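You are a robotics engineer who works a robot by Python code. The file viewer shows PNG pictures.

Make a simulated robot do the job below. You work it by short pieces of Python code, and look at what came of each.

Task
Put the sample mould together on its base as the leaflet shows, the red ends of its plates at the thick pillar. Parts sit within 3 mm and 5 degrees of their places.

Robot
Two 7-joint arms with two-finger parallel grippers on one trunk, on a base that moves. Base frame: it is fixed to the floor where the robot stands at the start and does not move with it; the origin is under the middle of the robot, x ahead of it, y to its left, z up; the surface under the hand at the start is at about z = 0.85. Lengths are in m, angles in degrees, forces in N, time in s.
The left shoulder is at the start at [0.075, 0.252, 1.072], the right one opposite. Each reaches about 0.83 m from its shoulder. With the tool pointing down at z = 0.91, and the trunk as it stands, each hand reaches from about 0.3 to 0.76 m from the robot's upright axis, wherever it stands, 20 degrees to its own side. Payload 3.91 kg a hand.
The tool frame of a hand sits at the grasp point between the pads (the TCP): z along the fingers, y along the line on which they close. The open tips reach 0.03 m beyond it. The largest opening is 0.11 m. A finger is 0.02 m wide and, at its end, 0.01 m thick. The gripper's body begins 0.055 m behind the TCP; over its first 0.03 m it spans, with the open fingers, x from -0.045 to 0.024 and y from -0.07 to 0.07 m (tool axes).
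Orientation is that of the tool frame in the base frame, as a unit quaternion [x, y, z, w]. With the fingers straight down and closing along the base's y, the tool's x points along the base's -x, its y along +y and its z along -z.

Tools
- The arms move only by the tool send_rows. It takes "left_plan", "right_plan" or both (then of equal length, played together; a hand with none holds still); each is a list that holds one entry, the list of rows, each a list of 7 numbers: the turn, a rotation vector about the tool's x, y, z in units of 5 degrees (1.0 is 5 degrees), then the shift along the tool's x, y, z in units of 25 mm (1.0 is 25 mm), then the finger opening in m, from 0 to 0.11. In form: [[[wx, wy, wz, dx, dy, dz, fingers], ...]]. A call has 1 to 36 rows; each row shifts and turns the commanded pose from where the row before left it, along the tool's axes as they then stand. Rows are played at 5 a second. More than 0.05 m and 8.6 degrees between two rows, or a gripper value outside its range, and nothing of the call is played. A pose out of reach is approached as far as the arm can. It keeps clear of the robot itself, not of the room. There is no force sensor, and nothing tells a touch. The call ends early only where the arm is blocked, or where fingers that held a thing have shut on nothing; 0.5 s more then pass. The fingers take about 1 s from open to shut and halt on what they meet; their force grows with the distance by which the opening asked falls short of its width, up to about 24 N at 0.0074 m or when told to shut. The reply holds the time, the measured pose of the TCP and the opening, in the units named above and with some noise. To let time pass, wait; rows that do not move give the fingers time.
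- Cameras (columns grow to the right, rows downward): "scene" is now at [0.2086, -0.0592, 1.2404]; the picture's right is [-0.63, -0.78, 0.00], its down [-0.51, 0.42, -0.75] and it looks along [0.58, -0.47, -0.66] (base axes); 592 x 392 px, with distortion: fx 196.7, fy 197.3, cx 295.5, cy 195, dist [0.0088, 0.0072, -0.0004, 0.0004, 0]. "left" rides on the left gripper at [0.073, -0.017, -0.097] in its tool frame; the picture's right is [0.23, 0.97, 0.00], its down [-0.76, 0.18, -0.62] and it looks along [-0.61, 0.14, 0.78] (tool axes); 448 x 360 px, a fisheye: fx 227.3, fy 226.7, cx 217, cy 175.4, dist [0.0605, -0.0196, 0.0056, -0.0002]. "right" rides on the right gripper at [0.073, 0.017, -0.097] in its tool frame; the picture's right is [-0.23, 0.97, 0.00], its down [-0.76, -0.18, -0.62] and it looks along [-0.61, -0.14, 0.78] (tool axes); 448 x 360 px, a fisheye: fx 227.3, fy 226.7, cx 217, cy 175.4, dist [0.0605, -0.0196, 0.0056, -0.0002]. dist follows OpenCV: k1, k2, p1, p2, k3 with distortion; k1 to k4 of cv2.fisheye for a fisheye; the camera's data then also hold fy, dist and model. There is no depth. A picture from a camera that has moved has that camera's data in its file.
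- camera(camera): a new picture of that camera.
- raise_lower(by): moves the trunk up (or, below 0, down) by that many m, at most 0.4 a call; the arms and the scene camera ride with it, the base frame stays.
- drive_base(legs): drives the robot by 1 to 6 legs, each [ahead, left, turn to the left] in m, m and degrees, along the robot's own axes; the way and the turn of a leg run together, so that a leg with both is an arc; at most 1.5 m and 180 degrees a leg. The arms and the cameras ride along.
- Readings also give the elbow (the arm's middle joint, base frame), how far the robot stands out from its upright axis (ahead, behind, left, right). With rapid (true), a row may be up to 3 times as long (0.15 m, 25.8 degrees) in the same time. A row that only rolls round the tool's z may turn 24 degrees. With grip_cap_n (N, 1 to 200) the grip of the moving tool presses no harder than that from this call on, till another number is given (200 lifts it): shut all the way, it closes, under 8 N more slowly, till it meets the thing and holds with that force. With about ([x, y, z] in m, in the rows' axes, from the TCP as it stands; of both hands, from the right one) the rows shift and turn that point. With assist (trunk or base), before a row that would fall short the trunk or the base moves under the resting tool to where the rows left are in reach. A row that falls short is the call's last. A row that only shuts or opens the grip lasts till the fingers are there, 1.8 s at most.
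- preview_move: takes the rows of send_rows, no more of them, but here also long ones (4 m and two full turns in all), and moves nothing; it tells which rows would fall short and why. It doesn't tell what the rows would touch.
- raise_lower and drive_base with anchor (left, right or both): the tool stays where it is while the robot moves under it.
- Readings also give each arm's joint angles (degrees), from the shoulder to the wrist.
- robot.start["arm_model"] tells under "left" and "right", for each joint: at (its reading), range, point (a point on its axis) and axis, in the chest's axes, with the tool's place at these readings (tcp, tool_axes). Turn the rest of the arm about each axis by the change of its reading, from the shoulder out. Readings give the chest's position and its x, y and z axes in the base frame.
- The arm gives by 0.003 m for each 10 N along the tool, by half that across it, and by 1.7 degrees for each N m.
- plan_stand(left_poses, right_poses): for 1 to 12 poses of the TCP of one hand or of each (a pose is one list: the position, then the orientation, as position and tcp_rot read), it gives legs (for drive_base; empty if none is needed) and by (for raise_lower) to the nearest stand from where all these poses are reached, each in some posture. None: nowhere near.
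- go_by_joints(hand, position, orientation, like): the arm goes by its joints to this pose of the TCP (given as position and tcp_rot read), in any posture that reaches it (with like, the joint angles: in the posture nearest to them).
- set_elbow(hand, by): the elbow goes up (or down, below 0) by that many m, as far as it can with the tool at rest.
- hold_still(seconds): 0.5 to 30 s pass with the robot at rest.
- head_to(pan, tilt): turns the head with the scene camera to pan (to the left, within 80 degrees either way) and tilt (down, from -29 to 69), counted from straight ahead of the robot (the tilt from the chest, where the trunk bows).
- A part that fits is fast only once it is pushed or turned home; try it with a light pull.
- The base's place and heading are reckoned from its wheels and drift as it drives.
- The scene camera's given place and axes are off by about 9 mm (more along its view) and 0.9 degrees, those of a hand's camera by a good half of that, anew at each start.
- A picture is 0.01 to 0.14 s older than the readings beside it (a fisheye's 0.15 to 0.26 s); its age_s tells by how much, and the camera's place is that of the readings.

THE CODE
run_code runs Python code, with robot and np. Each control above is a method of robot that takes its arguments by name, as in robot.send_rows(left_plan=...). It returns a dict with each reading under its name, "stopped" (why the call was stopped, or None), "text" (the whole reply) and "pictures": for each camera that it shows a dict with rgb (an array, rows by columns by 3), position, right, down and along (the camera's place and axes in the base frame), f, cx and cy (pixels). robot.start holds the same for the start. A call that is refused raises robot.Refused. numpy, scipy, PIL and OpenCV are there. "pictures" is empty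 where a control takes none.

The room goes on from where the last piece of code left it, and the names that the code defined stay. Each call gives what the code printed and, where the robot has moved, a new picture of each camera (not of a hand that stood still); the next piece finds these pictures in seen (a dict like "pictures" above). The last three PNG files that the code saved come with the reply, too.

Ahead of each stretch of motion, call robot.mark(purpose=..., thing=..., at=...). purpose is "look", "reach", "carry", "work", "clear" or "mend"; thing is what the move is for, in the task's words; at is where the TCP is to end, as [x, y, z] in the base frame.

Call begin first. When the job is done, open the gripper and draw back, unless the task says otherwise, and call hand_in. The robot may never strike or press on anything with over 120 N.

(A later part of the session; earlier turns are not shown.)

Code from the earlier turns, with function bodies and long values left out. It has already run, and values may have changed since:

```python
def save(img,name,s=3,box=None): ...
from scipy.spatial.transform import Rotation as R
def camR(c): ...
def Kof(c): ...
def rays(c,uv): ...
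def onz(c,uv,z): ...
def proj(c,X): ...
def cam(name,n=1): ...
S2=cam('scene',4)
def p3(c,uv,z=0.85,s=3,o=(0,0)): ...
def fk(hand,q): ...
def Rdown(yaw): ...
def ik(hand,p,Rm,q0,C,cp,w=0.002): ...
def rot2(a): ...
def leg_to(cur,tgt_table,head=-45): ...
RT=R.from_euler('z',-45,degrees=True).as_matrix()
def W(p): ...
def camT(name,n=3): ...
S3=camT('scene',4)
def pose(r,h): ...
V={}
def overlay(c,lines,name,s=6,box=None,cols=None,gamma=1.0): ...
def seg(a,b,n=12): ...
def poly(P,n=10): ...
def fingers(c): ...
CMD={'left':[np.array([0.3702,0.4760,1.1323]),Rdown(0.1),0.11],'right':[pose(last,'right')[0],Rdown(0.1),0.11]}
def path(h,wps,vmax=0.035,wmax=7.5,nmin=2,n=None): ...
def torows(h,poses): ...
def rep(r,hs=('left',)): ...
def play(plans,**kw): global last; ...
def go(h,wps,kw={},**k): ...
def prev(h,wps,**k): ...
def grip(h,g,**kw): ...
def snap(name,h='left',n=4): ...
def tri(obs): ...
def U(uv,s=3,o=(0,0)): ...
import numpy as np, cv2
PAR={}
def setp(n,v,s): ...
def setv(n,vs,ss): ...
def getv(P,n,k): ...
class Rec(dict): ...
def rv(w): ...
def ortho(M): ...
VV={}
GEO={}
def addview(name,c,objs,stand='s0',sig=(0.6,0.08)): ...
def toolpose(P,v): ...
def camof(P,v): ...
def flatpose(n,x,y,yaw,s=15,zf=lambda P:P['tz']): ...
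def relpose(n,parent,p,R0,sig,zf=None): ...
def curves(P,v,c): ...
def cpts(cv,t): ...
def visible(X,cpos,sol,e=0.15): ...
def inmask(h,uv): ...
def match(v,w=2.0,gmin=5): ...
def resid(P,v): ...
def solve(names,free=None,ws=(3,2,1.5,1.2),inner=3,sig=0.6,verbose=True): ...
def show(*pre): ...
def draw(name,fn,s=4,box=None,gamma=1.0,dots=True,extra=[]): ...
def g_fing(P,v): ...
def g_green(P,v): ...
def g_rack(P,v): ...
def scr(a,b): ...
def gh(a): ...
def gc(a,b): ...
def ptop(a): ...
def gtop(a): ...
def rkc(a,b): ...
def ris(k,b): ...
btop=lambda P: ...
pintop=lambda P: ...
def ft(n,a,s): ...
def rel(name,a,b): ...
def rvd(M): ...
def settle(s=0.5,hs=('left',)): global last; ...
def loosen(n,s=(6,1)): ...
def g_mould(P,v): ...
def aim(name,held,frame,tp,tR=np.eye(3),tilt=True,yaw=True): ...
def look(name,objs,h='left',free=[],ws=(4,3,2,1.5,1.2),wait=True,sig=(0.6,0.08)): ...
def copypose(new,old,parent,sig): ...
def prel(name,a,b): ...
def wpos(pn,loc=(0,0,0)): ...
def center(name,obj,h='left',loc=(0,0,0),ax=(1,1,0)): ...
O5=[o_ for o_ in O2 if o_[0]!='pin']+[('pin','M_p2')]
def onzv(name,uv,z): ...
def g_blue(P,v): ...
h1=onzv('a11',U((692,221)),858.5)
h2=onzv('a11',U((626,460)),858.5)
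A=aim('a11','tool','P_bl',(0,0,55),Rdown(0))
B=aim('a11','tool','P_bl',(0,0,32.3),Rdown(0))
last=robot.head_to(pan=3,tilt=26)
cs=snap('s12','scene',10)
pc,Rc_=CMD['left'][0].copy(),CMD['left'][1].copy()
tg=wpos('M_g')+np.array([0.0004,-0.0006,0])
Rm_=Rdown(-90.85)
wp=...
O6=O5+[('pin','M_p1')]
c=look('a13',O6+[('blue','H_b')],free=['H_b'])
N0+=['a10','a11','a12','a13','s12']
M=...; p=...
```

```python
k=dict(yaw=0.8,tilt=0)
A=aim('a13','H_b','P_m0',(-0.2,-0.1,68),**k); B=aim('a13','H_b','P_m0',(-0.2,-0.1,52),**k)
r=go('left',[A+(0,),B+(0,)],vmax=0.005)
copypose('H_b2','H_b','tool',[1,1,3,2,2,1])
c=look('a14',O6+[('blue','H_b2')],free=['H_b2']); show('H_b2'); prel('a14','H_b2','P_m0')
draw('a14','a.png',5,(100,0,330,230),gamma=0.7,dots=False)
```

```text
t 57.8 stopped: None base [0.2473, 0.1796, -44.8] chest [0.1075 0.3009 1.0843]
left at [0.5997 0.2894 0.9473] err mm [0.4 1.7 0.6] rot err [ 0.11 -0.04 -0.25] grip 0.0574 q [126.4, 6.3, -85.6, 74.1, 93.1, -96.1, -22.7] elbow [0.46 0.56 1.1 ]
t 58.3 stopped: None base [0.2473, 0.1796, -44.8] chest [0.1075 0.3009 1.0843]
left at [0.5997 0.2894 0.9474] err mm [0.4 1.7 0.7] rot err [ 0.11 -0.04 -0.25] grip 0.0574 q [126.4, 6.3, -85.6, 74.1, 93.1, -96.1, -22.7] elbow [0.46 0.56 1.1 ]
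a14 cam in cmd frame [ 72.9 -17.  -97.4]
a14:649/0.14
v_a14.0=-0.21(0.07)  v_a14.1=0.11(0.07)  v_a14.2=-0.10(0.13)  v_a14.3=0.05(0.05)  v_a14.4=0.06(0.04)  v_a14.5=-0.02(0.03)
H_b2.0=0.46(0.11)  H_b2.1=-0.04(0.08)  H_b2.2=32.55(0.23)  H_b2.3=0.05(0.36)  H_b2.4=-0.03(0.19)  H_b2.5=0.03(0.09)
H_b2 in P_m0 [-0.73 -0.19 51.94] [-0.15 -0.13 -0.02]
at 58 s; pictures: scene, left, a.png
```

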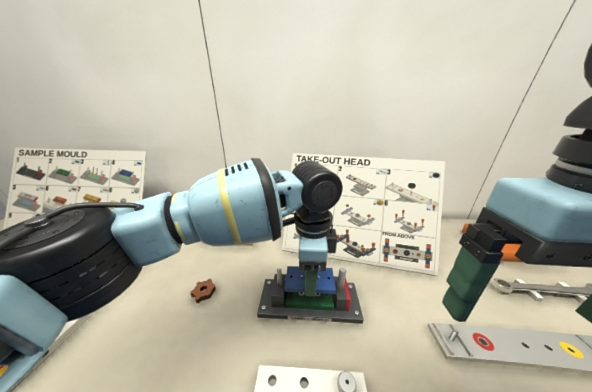

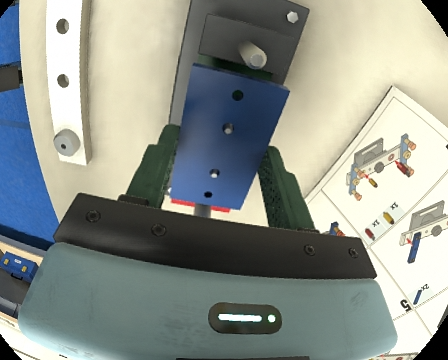

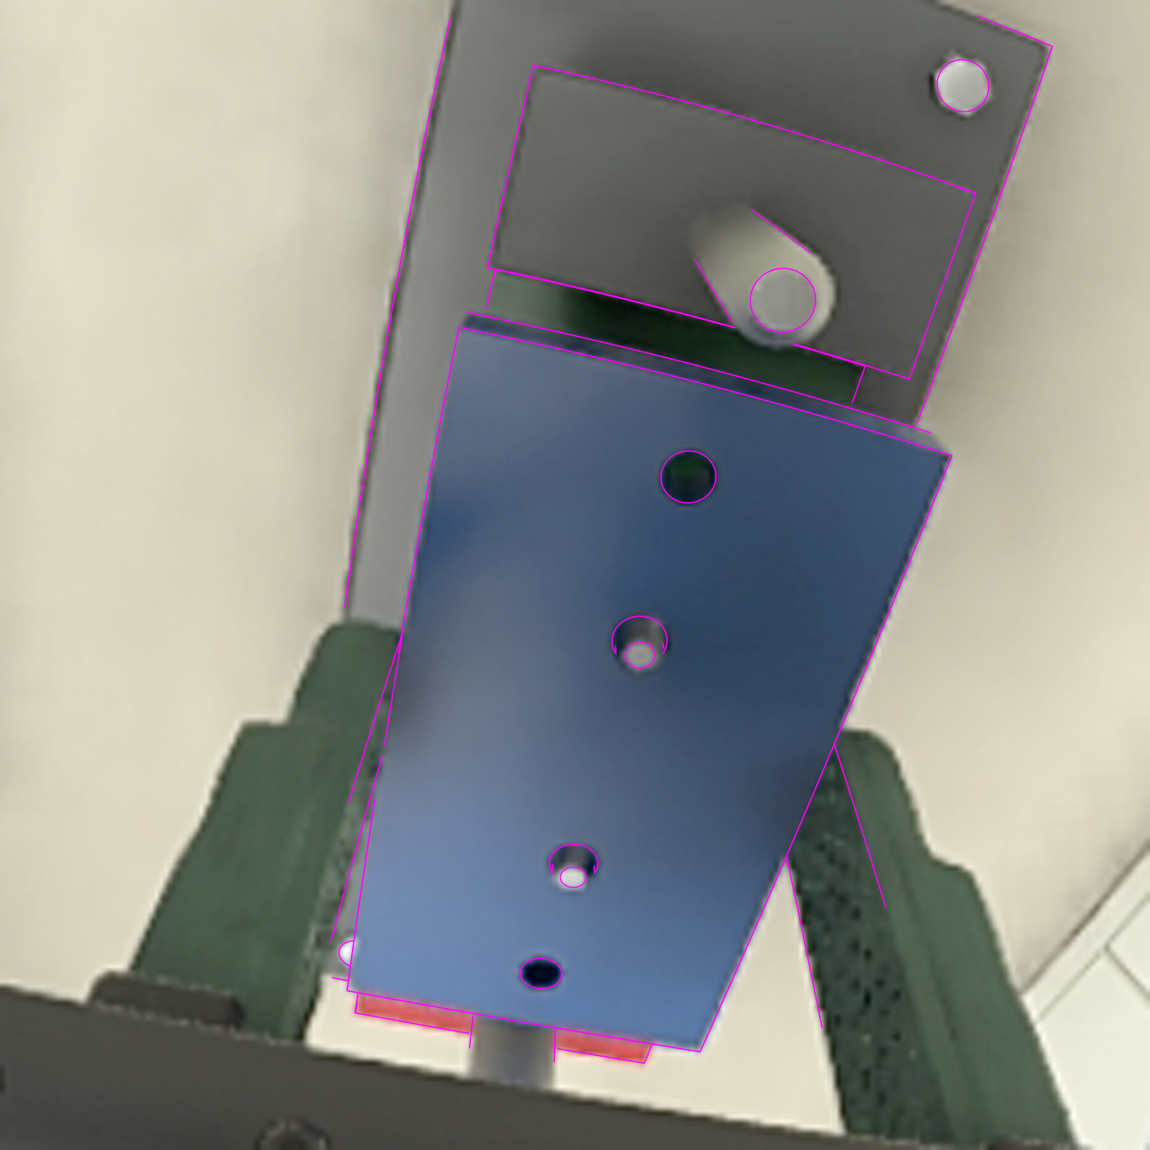

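```python
k=dict(yaw=0.5,tilt=0)
A=aim('a14','H_b2','P_m0',(-0.2,-0.1,36),**k); B=aim('a14','H_b2','P_m0',(-0.2,-0.1,12),**k)
r=go('left',[A+(0,),B+(0,)],vmax=0.007)
copypose('H_b3','H_b2','tool',[1,1,3,2,2,1])
c=look('a15',O6+[('blue','H_b3')],free=['H_b3']); show('H_b3'); prel('a15','H_b3','P_m0')
draw('a15','a.png',5,(100,0,330,230),gamma=0.7,dots=False)
for n,uv,z in [('ring',(1592,663),866),('silver red near',(1722,597),868),('silver far',(1560,540),868),('silver hole',(1742,570),870),('insert',(1475,474),866),('gear top',(1547,485),930),('gearbase',(1490,628),850),('gearbase',(1587,600),858),('gearbase',(1374,554),858),('yel',(356,617),876),('yel',(440,605),876),('yel',(517,594),876)]: print(n,onzv('s3',U(uv),z))
save(S3['rgb'],'b.png',9,(440,140,592,245))
```

```text
t 60.1 stopped: None base [0.2473, 0.1795, -44.8] chest [0.1077 0.3009 1.0843]
left at [0.6005 0.2885 0.9091] err mm [1.1 1.3 2.3] rot err [ 0.12 -0.3  -0.16] grip 0.0574 q [122.7, 6.6, -87.1, 75.2, 90.0, -93.2, -22.1] elbow [0.46 0.56 1.08]
t 60.6 stopped: None base [0.2473, 0.1796, -44.8] chest [0.1076 0.3009 1.0843]
left at [0.6005 0.2885 0.9091] err mm [1.1 1.3 2.3] rot err [ 0.27 -0.24 -0.16] grip 0.0574 q [122.7, 6.5, -87.1, 75.0, 90.1, -93.3, -22.2] elbow [0.46 0.56 1.08]
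a15 cam in cmd frame [ 74.3 -17.2 -98.7]
a15:641/0.17
v_a15.0=-0.77(0.04)  v_a15.1=-1.18(0.04)  v_a15.2=-0.49(0.11)  v_a15.3=-0.05(0.04)  v_a15.4=0.08(0.04)  v_a15.5=-0.05(0.03)
H_b3.0=0.48(0.20)  H_b3.1=-0.02(0.12)  H_b3.2=32.41(0.38)  H_b3.3=-0.26(0.44)  H_b3.4=-0.05(0.30)  H_b3.5=0.00(0.15)
H_b3 in P_m0 [ 0.29 -0.25 13.1 ] [ 0.21 -0.06  0.03]
ring [ 446.5619 -405.4249  866.    ]
silver red near [ 470.9002 -609.0382  868.    ]
silver far [ 579.1246 -582.4302  868.    ]
silver hole [ 490.9094 -674.7388  870.    ]
insert [ 715.3552 -656.2047  866.    ]
gear top [ 602.2237 -538.7672  930.    ]
gearbase [ 511.2297 -400.046   850.    ]
gearbase [ 508.6098 -513.5524  858.    ]
gearbase [ 627.4215 -392.9094  858.    ]
yel [814.5878 609.5342 876.    ]
yel [810.9422 542.6125 876.    ]
yel [807.3017 477.5079 876.    ]
at 61 s; pictures: scene, left, a.png, b.png
```

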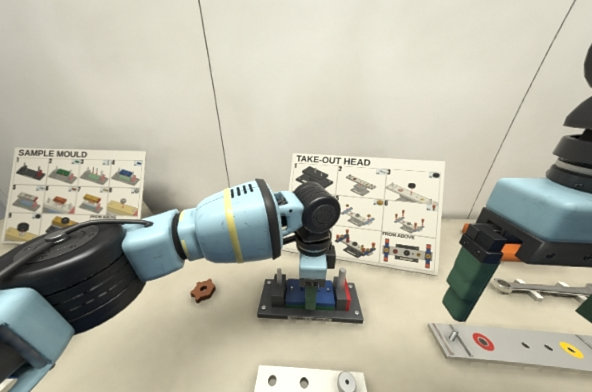

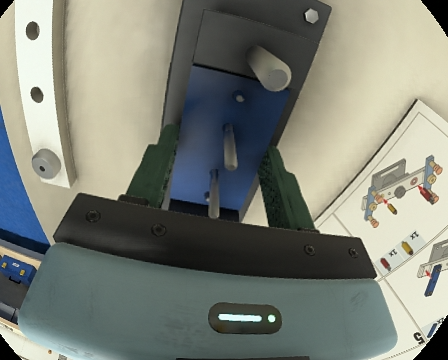

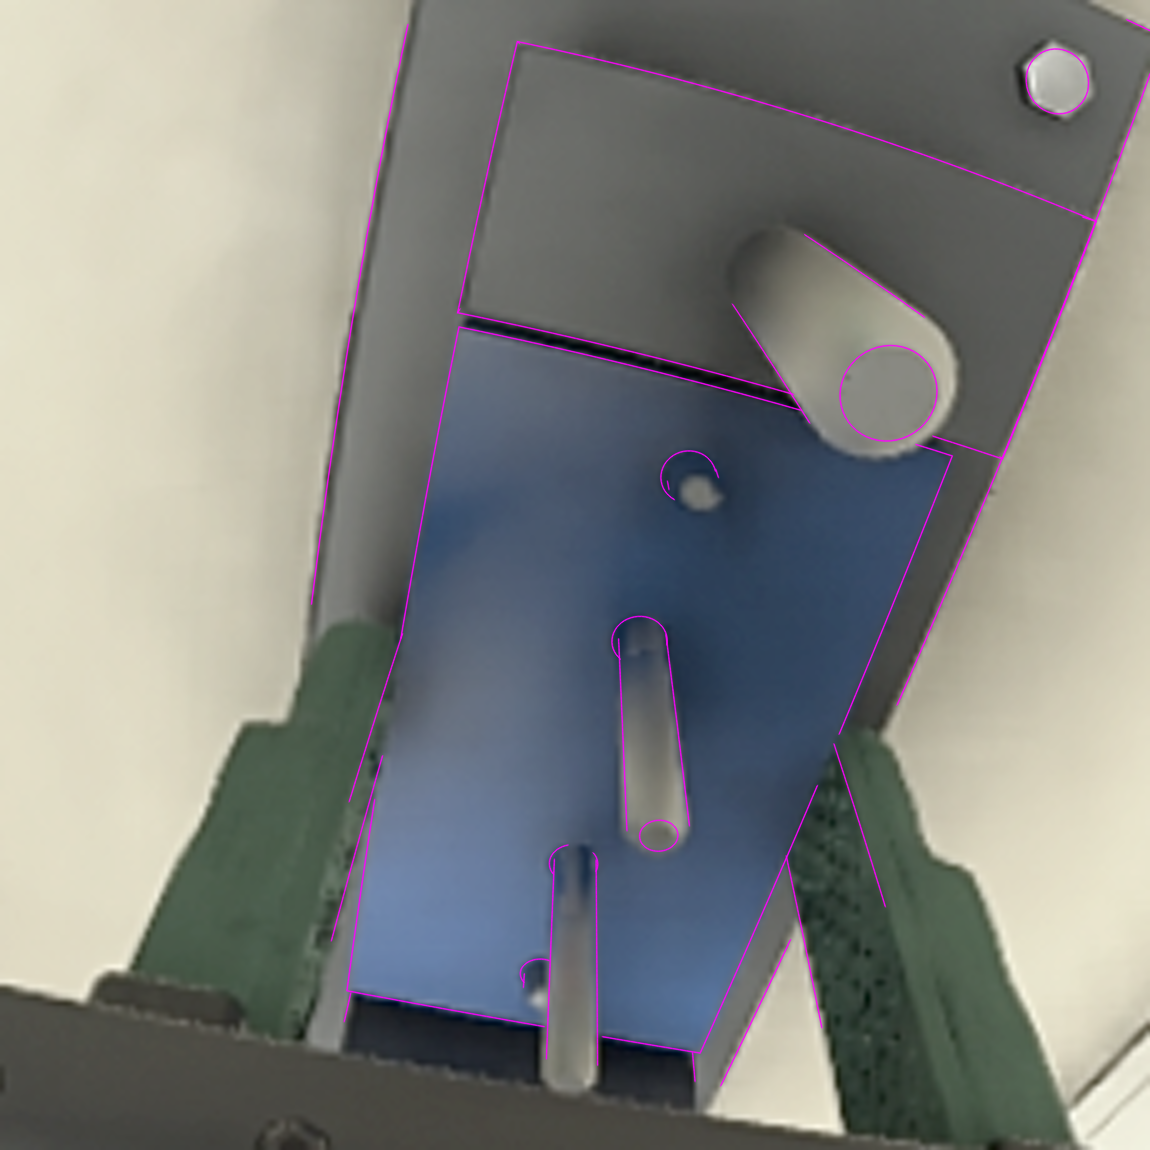

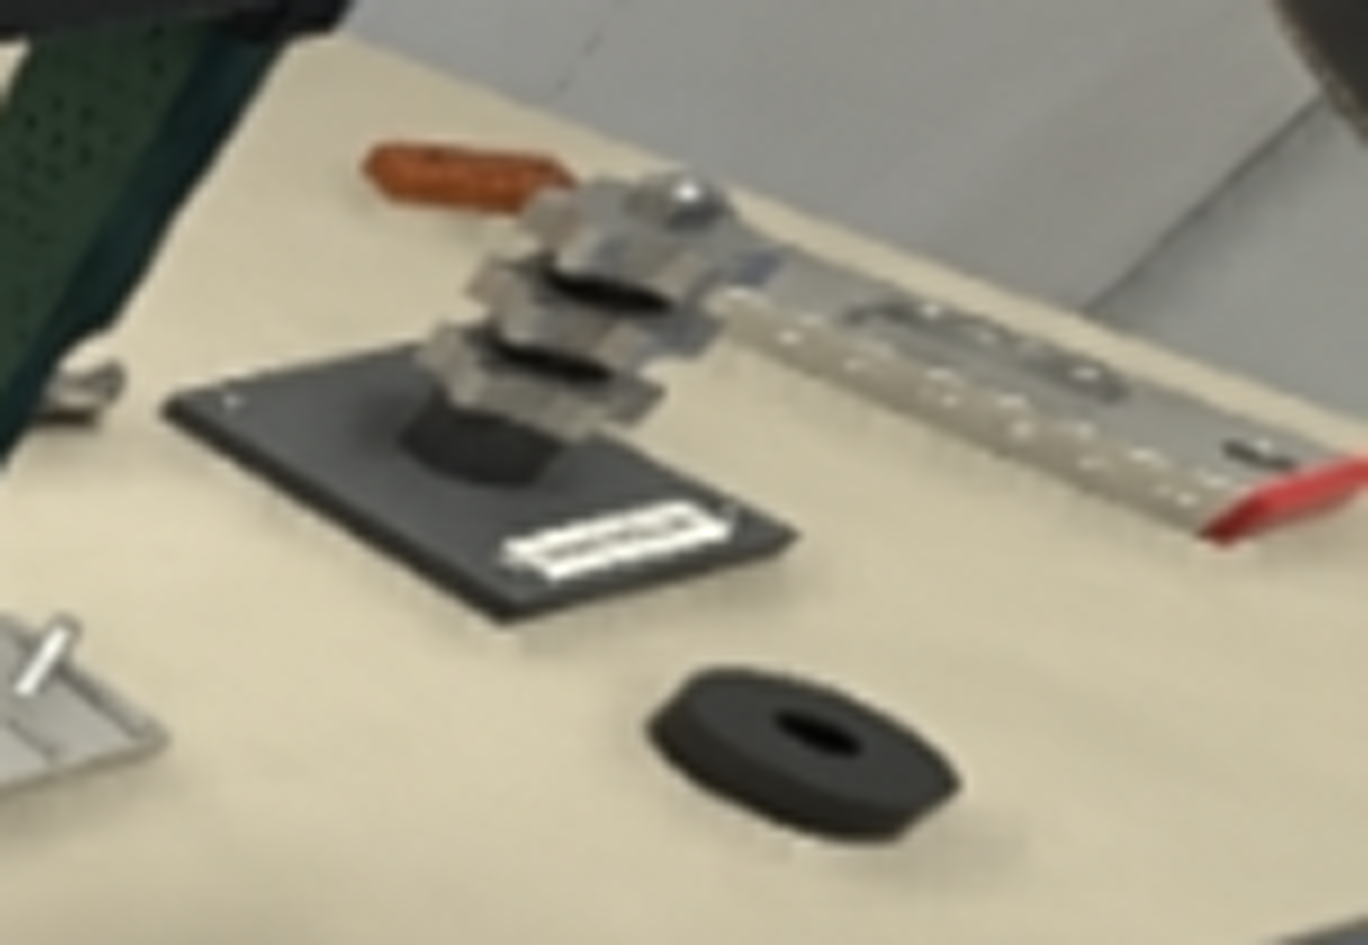

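```python
def cross(c,uv,ax,val):
    d=rays(c,uv)[0]; return (c['position']+d*(val-c['position'][ax])/d[ax]).round(0)
c11=camof(PAR,VV['a11'])
for uv in [(80,725),(45,655),(100,735),(195,490),(215,530),(225,605),(60,560)]: print(uv,cross(c11,U(uv),1,300),cross(c11,U(uv),1,420))
S2t=dict(S2)
for k in ('position','right','down','along'): S2t[k]=RT.T@S2[k]
S2t['position']=S2t['position']*1000
print('room corner',cross(S2t,U((1255,578)),0,990),cross(S2t,U((1468,5)),0,990))
for uv in [(455,280),(590,278),(603,305)]: print('insert S2',cross(S2t,U(uv,10,(300,150)),2,864))
for uv in [(365,160),(385,146),(550,156),(575,180)]: print('insert S3',onzv('s3',U(uv,9,(440,140)),864))
print('leg',onzv('s3',U((1385,960)),0))
def Q(Rm): return [float(x) for x in R.from_matrix(RT@Rm).as_quat()]
print(robot.plan_stand(left_poses=[W((0.72,-0.66,0.885))+Q(Rdown(30))],right_poses=[W((0.535,-0.655,0.885))+Q(Rdown(0))])['text'])
```

```text
(80, 725) [ -7. 300. 726.] [ 95. 420. 785.]
(45, 655) [-120.  300.  646.] [  3. 420. 721.]
(100, 735) [ 26. 300. 730.] [122. 420. 789.]
(195, 490) [-78. 300. 288.] [ 38. 420. 429.]
(215, 530) [  5. 300. 370.] [105. 420. 496.]
(225, 605) [ 91. 300. 506.] [176. 420. 606.]
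(60, 560) [-213.  300.  485.] [-72. 420. 589.]
room corner [  990. -2243.   161.] [  990. -2234.  1732.]
insert S2 [ 744. -648.  864.]
insert S2 [ 709. -703.  864.]
insert S2 [ 686. -684.  864.]
insert S3 [ 732.7413 -624.6698  864.    ]
insert S3 [ 739.4609 -645.0324  864.    ]
insert S3 [ 711.2967 -699.9022  864.    ]
insert S3 [ 693.1028 -687.0959  864.    ]
leg [ 419.5651 -739.8421    0.    ]
legs: [[0.15, -0.75, 0.0], [0.0, 0.0, -30.0]]
by: 0.0
at 61 s; pictures: scene
```

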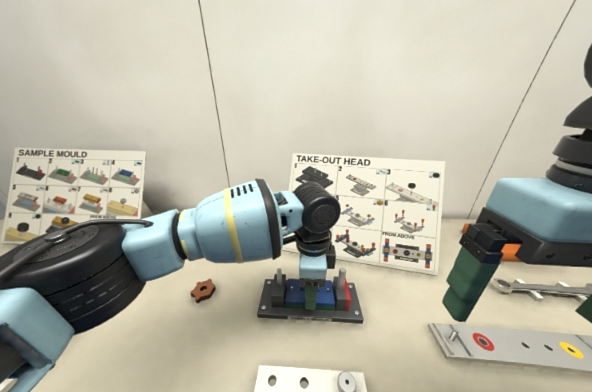

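```python
cp_,Rc_=CMD['left'][0].copy(),CMD['left'][1].copy()
robot.mark(purpose='clear',thing='blue plate',at=W((0.55,0.29,1.04)))
r=grip('left',0.074)
r=go('left',[((cp_[0],cp_[1],0.97),Rc_,0.074),((0.55,0.29,1.04),Rdown(-105),0.06)],vmax=0.035)
def basepose(r):
    x,y,h=r['robot x, y, heading']; return RT.T@np.array([x,y,0]), RT.T@rv([0,0,h])
def drive(tgt,head=-45,**kw):
    global last
    b0,B0=basepose(last); leg=leg_to(last['robot x, y, heading'],tgt,head); print('leg',leg)
    last=robot.drive_base(legs=[leg],**kw); b1,B1=basepose(last)
    for h in CMD: CMD[h][0]=b1+B1@B0.T@(CMD[h][0]-b0); CMD[h][1]=B1@B0.T@CMD[h][1]
    print('base now',b1); rep(last,('left','right'))
robot.mark(purpose='reach',thing='insert',at=W((0.718,-0.663,0.89)))
drive((0.125,-0.62))
last=robot.head_to(pan=-5,tilt=45)
cs=snap('s16','scene'); c=snap('a16'); cr=snap('r16','right')
save(cs['rgb'],'a.png',3); save(c['rgb'],'b.png',3); save(cr['rgb'],'c.png',3)
```

```text
t 61.2 stopped: None base [0.2473, 0.1796, -44.8] chest [0.1074 0.3009 1.0843]
left at [0.5983 0.287  0.9067] err mm [-1.  -0.2 -0.1] rot err [ 0.27 -0.24 -0.16] grip 0.0745 q [122.6, 6.5, -87.2, 75.0, 90.0, -93.2, -22.3] elbow [0.46 0.56 1.08]
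t 62.8 stopped: None base [0.2473, 0.1796, -44.8] chest [0.1075 0.3009 1.0838]
left at [0.5486 0.2909 1.0409] err mm [-1.4  0.9  0.9] rot err [-0.16 -0.04  0.02] grip 0.0615 q [135.7, 8.4, -81.2, 81.7, 102.4, -102.4, -29.4] elbow [0.45 0.57 1.16]
leg [0.07551983659300951, -0.9219975641102658, -0.20000000000000284]
base now [ 0.1251 -0.615   0.    ]
t 71.3 stopped: None base [-0.3464, -0.5233, -45.5] chest [ 0.1793 -0.6189  1.0822]
left at [ 0.6215 -0.6348  1.04  ] err mm [-5.6 -1.8  0. ] rot err [-0.2   0.12  0.25] grip 0.0615 q [135.7, 8.3, -81.2, 81.5, 102.5, -102.4, -29.4] elbow [ 0.52 -0.35  1.16]
right at [ 0.5013 -0.8258  1.1063] err mm [-3.6 -1.8 -0.3] rot err [-0.06 -0.15  0.06] grip 0.11 q [137.1, 45.3, -64.8, 118.0, -61.0, 115.2, -98.2] elbow [ 0.43 -1.09  1.15]
a16 cam in cmd frame [ 69.7 -21.6 -97.8]
r16 cam in cmd frame [ 76.6  14.5 -98.4]
at 73 s; pictures: scene, right, left, a.png, b.png, c.png
```

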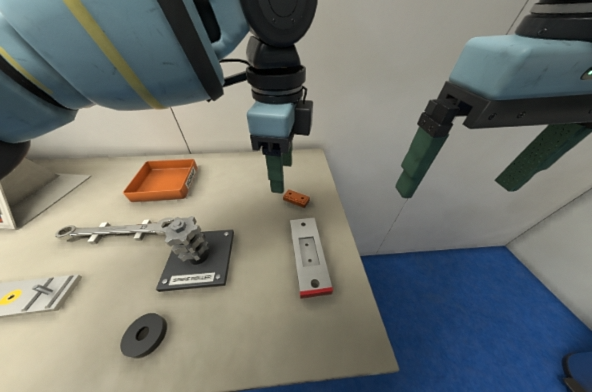

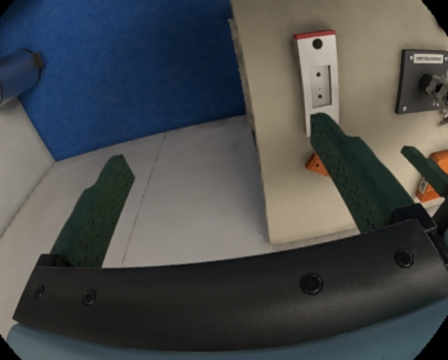

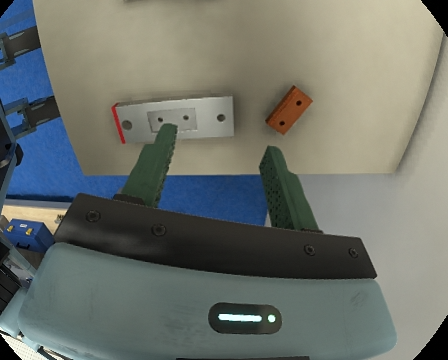

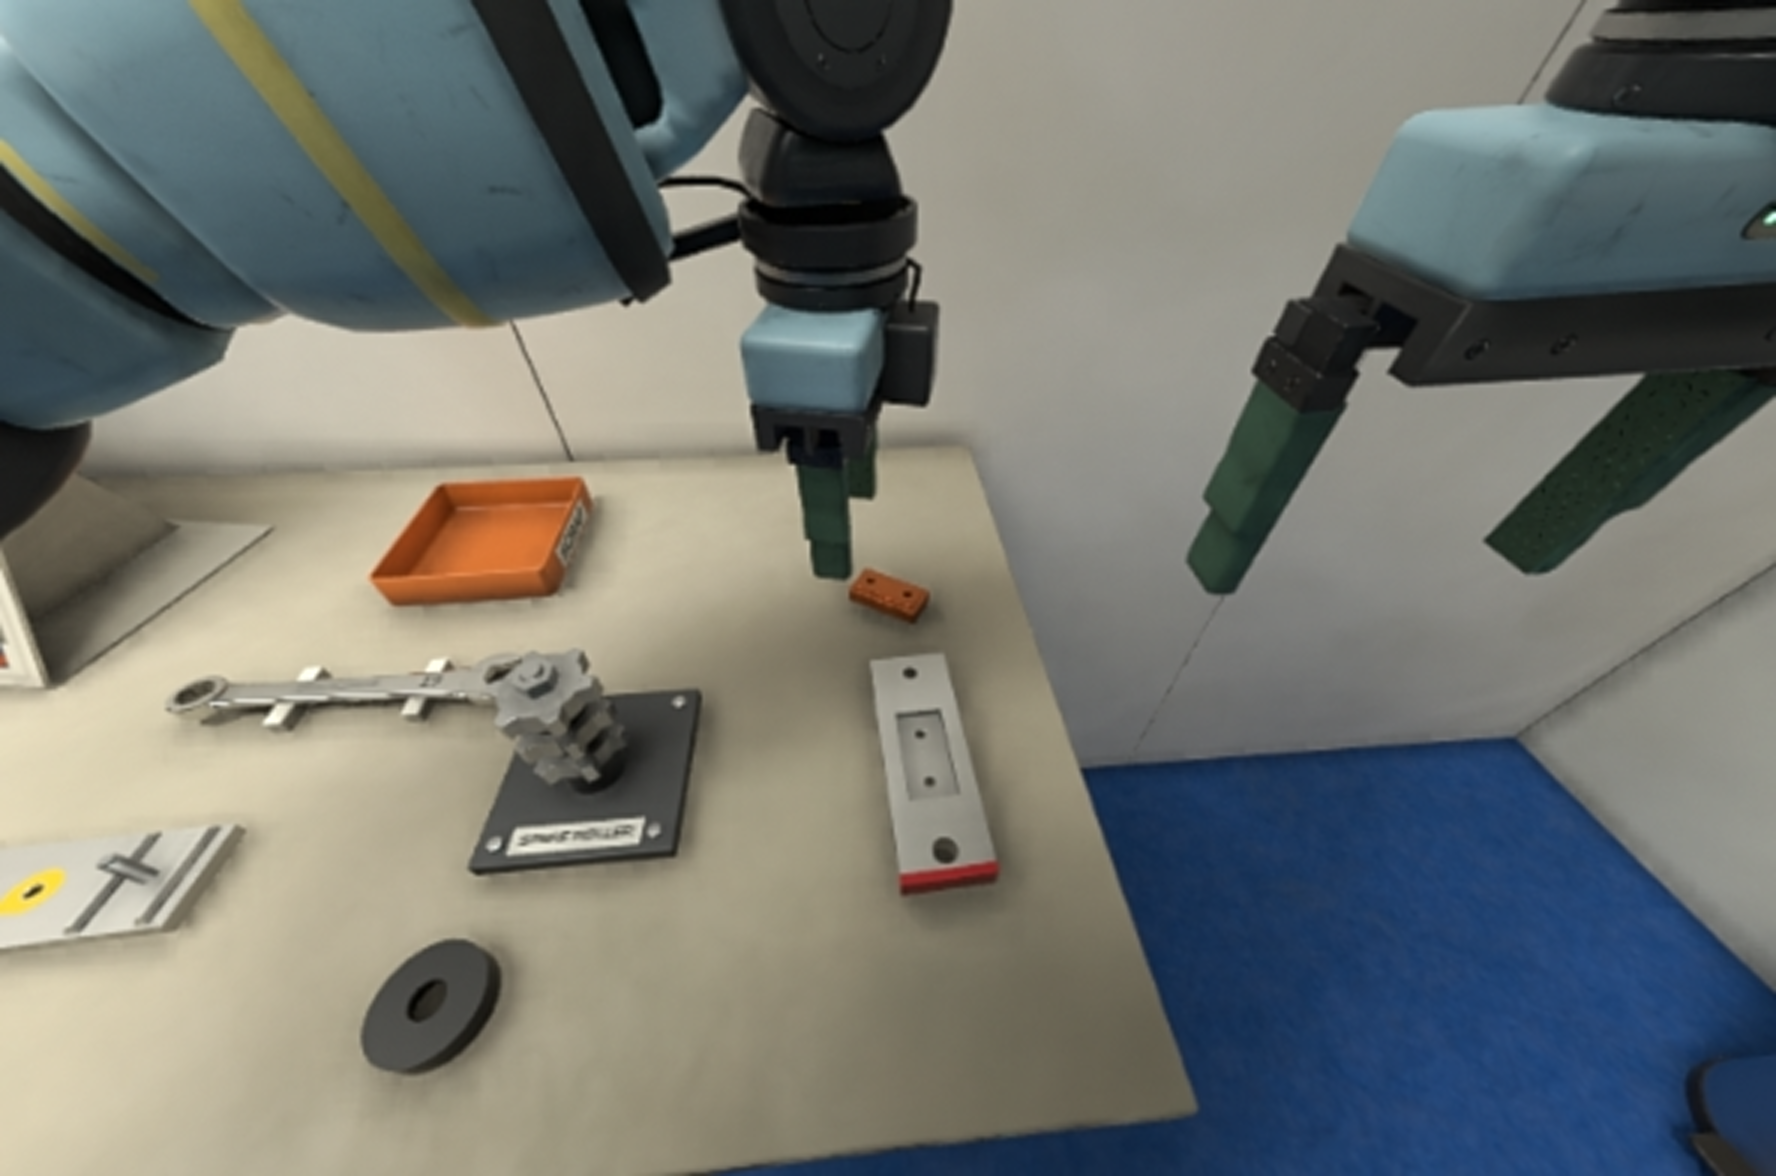

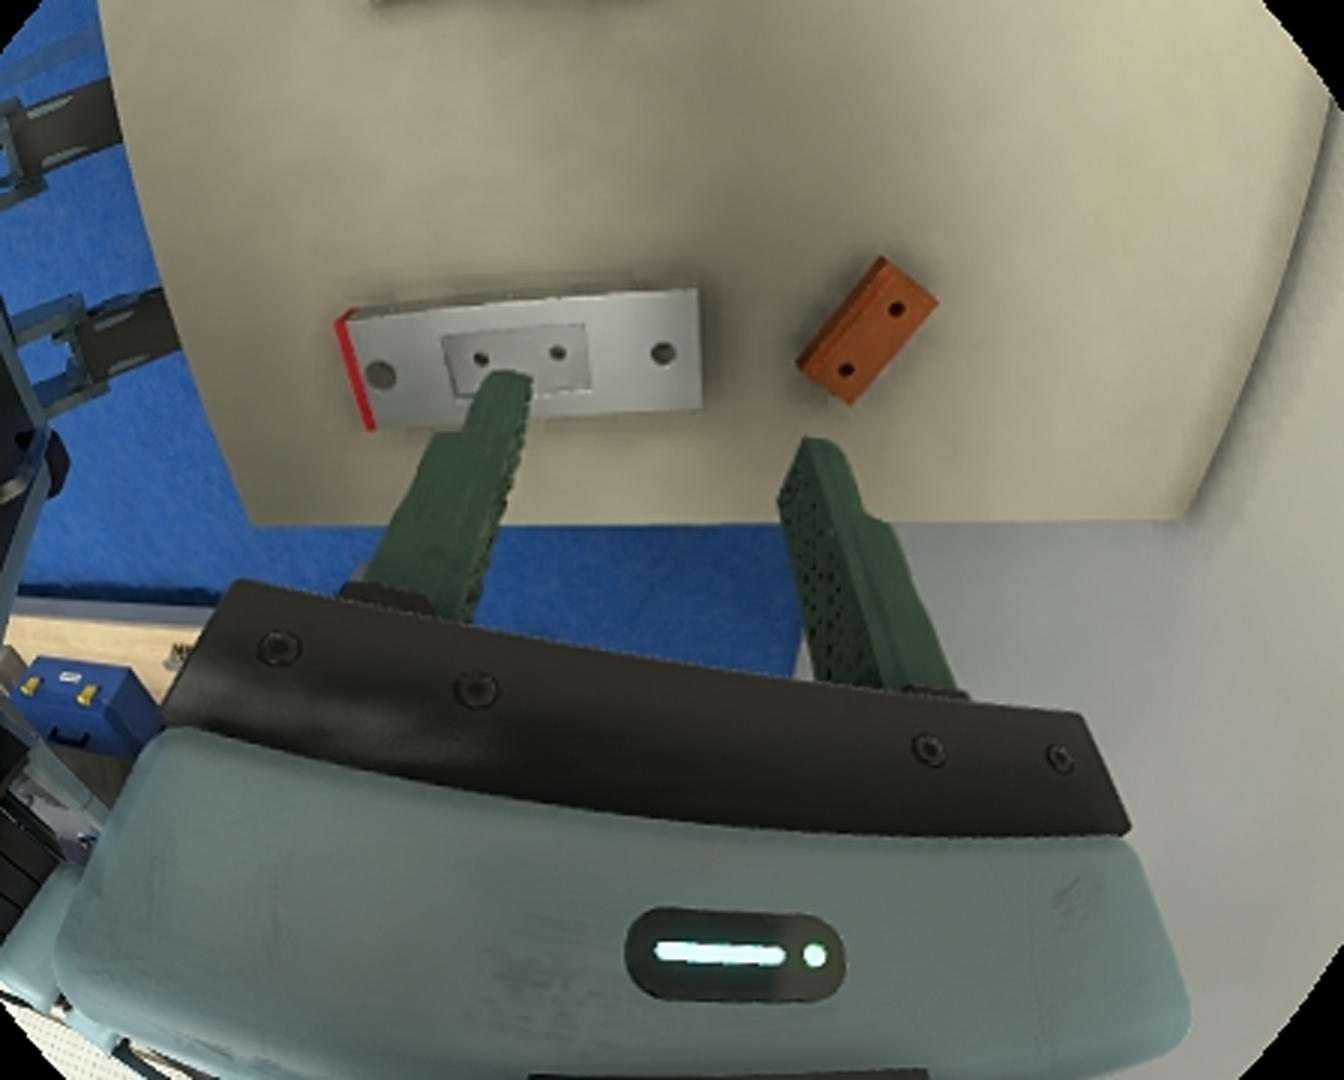

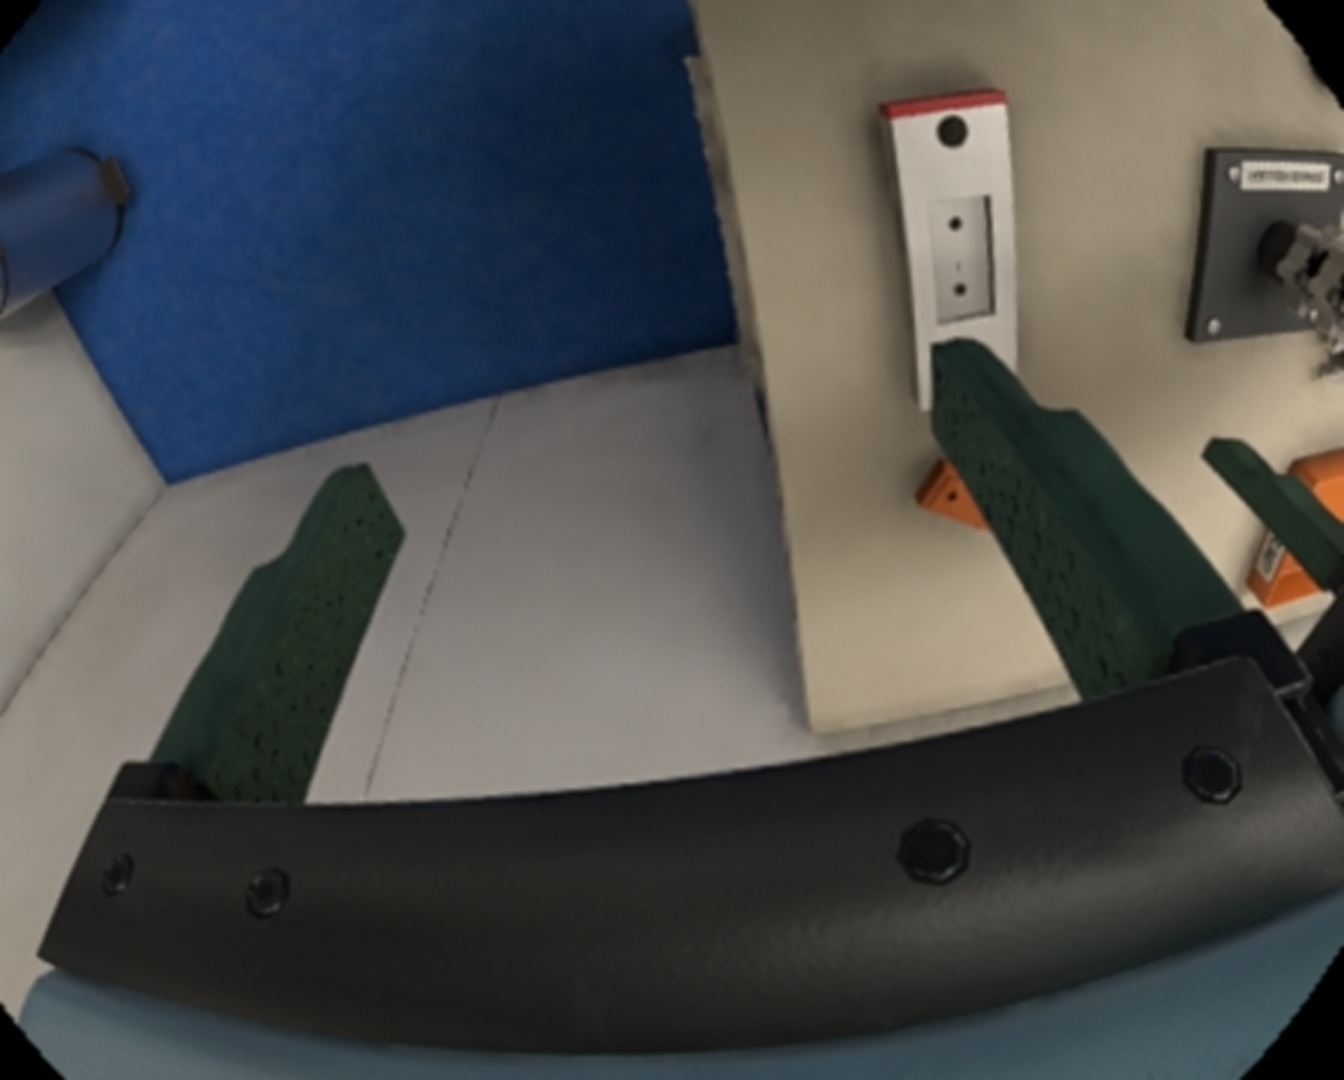

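```python
rep(last,('left','right'))
for k,v,s in [('L',82,1),('W',29,0.5),('T',16,3),('r1',5.6,0.6),('r2',7.6,0.6),('pl',30.5,3),('pw',15.5,3),('pd',6,3),('cr',3.5,0.5),('red',4,1)]: setp('sv.'+k,v,s)
def g_silver(P,v):
    m=lambda k:P['sv.'+k]; T=m('T'); a,b=m('pl'),m('pw'); cs=[(-a,-b,T),(a,-b,T),(a,b,T),(-a,b,T)]
    o=[('box','b',-m('L'),m('L'),-m('W'),m('W'),0,T-m('pd'),'b'),('cir','h1',-P['m.px'],0,m('r1'),T),('cir','h2',P['m.px'],0,m('r2'),T)]
    L,Wd=m('L'),m('W'); ct=[(-L,-Wd,T),(L,-Wd,T),(L,Wd,T),(-L,Wd,T)]
    o+=[('seg','t%d'%i,ct[i],ct[(i+1)%4]) for i in range(4)]+[('seg','p%d'%i,cs[i],cs[(i+1)%4]) for i in range(4)]
    o+=[('box','w1',-L,-a,-Wd,Wd,0,T,''),('box','w2',a,L,-Wd,Wd,0,T,''),('box','w3',-L,L,b,Wd,0,T,''),('box','w4',-L,L,-Wd,-b,0,T,'')]
    return o+[('cir','c%d'%s,s*P['gr.cx'],0,m('cr'),T-m('pd')) for s in (-1,1)]
GEO['silver']=g_silver
for k,v,s in [('L',30,3),('W',15,3),('T',14,4),('cr',3.5,0.5)]: setp('in.'+k,v,s)
GEO['insert']=lambda P,v:[('box','b',-P['in.L'],P['in.L'],-P['in.W'],P['in.W'],0,P['in.T'],'tbv')]+[('cir','c%d'%s,s*P['gr.cx'],0,P['in.cr'],P['in.T']) for s in (-1,1)]
for k,v,s in [('R',27,3),('H',14,4),('r',9,2)]: setp('rg.'+k,v,s)
GEO['ring']=lambda P,v:[('cyl','b',0,0,P['rg.R'],0,P['rg.H'],'tbv'),('cir','h',0,0,P['rg.r'],P['rg.H'])]
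GEO['table2']=lambda P,v:[('seg','e',(0,0,0),(0,500,0)),('seg','e2',(0,0,0),(580,0,0))]
O7=[('silver','P_sv'),('insert','P_in'),('ring','P_rg'),('table2','P_t1')]
addview('a16',c,O7); addview('r16',cr,O7); addview('s16',cs,O7,sig=(1.5,0.4))
def two(pn,name,u1,u2,z):
    h1=onzv(name,u1,z); h2=onzv(name,u2,z); print(pn,h1,h2,np.linalg.norm(h1-h2)); flatpose(pn,*((h1+h2)/2)[:2],np.degrees(np.arctan2(*(h2-h1)[1::-1])))
two('P_sv','a16',U((663,353)),U((380,376)),866); two('P_in','a16',U((897,309)),U((846,370)),865)
flatpose('P_rg',*onzv('s16',U((427,1000)),864)[:2],0); flatpose('P_t1',*onzv('a16',U((254,526)),850.5)[:2],0)
svh=lambda a:(lambda P:(a*P['m.px'],0,P['sv.T'])); svc=lambda a:(lambda P:(a*P['gr.cx'],0,P['sv.T']-P['sv.pd'])); inh=lambda a:(lambda P:(a*P['gr.cx'],0,P['in.T'])); org=lambda P:(0,0,0)
svp=lambda a,b:(lambda P:(a*P['sv.pl'],b*P['sv.pw'],P['sv.T'])); inc=lambda a,b,t=1:(lambda P:(a*P['in.L'],b*P['in.W'],t*P['in.T']))
def clicks(n,L,s=3,o=(0,0)): VV[n]['clicks']=[(pn,f,U(u,s,o),0.7) for pn,f,u in L]
clicks('a16',[('P_sv',svh(-1),(663,353)),('P_sv',svh(1),(380,376)),('P_sv',svc(-1),(558,352)),('P_sv',svc(1),(481,358)),('P_in',inh(-1),(897,309)),('P_in',inh(1),(846,370)),('P_t1',org,(254,526)),('P_sv',svp(-1,-1),(585,323)),('P_sv',svp(1,-1),(443,336)),('P_in',inc(-1,1),(939,303)),('P_in',inc(1,1),(851,406)),('P_in',inc(-1,-1,0),(881,255))])
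clicks('r16',[('P_sv',svh(1),(952,131)),('P_sv',svc(-1),(960,289)),('P_sv',svc(1),(955,223)),('P_in',inh(1),(952,495))])
clicks('s16',[('P_sv',svh(-1),(909,672)),('P_sv',svh(1),(945,850)),('P_sv',svc(-1),(920,734)),('P_sv',svc(1),(929,781)),('P_in',inh(-1),(870,580)),('P_in',inh(1),(908,594)),('P_t1',org,(1197,1107)),('P_rg',lambda P:(0,0,P['rg.H']),(427,1000))])
N1=['a16','r16','s16']; F1=['sv.','in.','rg.','P_sv','P_in','P_rg','P_t1','v_a16','v_r16','v_s16','g_a16','g_r16']
solve(N1,free=F1,ws=(0,0,3,2,1.5,1.2)); show('sv.','in.','rg.','P_sv','P_in','P_rg','P_t1','v_a16','v_r16','v_s16')
draw('a16','a.png',7,(95,70,330,150)); draw('r16','b.png',7,(270,15,360,190)); draw('s16','c.png',6,(100,175,360,370))
```

```text
t 72.5 stopped: None base [-0.3465, -0.5234, -45.5] chest [ 0.1793 -0.6195  1.0822]
left at [ 0.6214 -0.6353  1.04  ] err mm [-5.6 -2.3  0. ] rot err [-0.2   0.12  0.25] grip 0.0615 q [135.7, 8.3, -81.2, 81.5, 102.5, -102.4, -29.4] elbow [ 0.52 -0.35  1.16]
right at [ 0.5013 -0.8264  1.1062] err mm [-3.6 -2.3 -0.4] rot err [-0.06 -0.15  0.06] grip 0.11 q [137.1, 45.3, -64.8, 118.0, -61.0, 115.2, -98.2] elbow [ 0.43 -1.09  1.15]
P_sv [ 621.6727 -677.4799  866.    ] [ 489.2048 -681.1116  866.    ] 132.51766835751363
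P_in [ 725.1735 -656.889   865.    ] [ 704.9971 -687.2111  865.    ] 36.42140396197839
a16:541/0.17 r16:349/0.13 s16:366/0.12
sv.L=81.65(0.18)  sv.W=28.78(0.09)  sv.T=18.16(0.30)  sv.r1=5.18(0.27)  sv.r2=7.56(0.15)  sv.pl=32.56(0.17)  sv.pw=16.71(0.13)  sv.pd=7.34(0.51)  sv.cr=3.15(0.20)  sv.red=4.00(0.00)
in.L=31.59(0.28)  in.W=14.93(0.20)  in.T=15.87(0.56)  in.cr=3.57(0.25)
rg.R=26.81(0.21)  rg.H=15.01(0.71)  rg.r=8.55(0.20)
P_sv.0=556.76(0.47)  P_sv.1=-678.57(0.48)  P_sv.2=-178.50(0.10)
P_in.0=714.94(0.57)  P_in.1=-671.41(0.54)  P_in.2=-123.76(0.40)
P_rg.0=449.30(0.80)  P_rg.1=-407.49(1.16)  P_rg.2=-0.00(7.50)
P_t1.0=367.16(0.59)  P_t1.1=-781.65(0.62)  P_t1.2=-1.11(0.08)
v_a16.0=0.59(0.48)  v_a16.1=-0.33(0.48)  v_a16.2=0.77(0.40)  v_a16.3=0.02(0.07)  v_a16.4=0.01(0.06)  v_a16.5=0.03(0.07)
v_r16.0=-0.69(0.47)  v_r16.1=0.30(0.49)  v_r16.2=-0.22(0.49)  v_r16.3=0.01(0.07)  v_r16.4=0.06(0.07)  v_r16.5=0.03(0.07)
v_s16.0=0.66(0.94)  v_s16.1=0.19(1.15)  v_s16.2=-0.62(1.02)  v_s16.3=-0.17(0.18)  v_s16.4=-0.14(0.14)  v_s16.5=-0.17(0.10)
at 73 s; pictures: a.png, b.png, c.png
```

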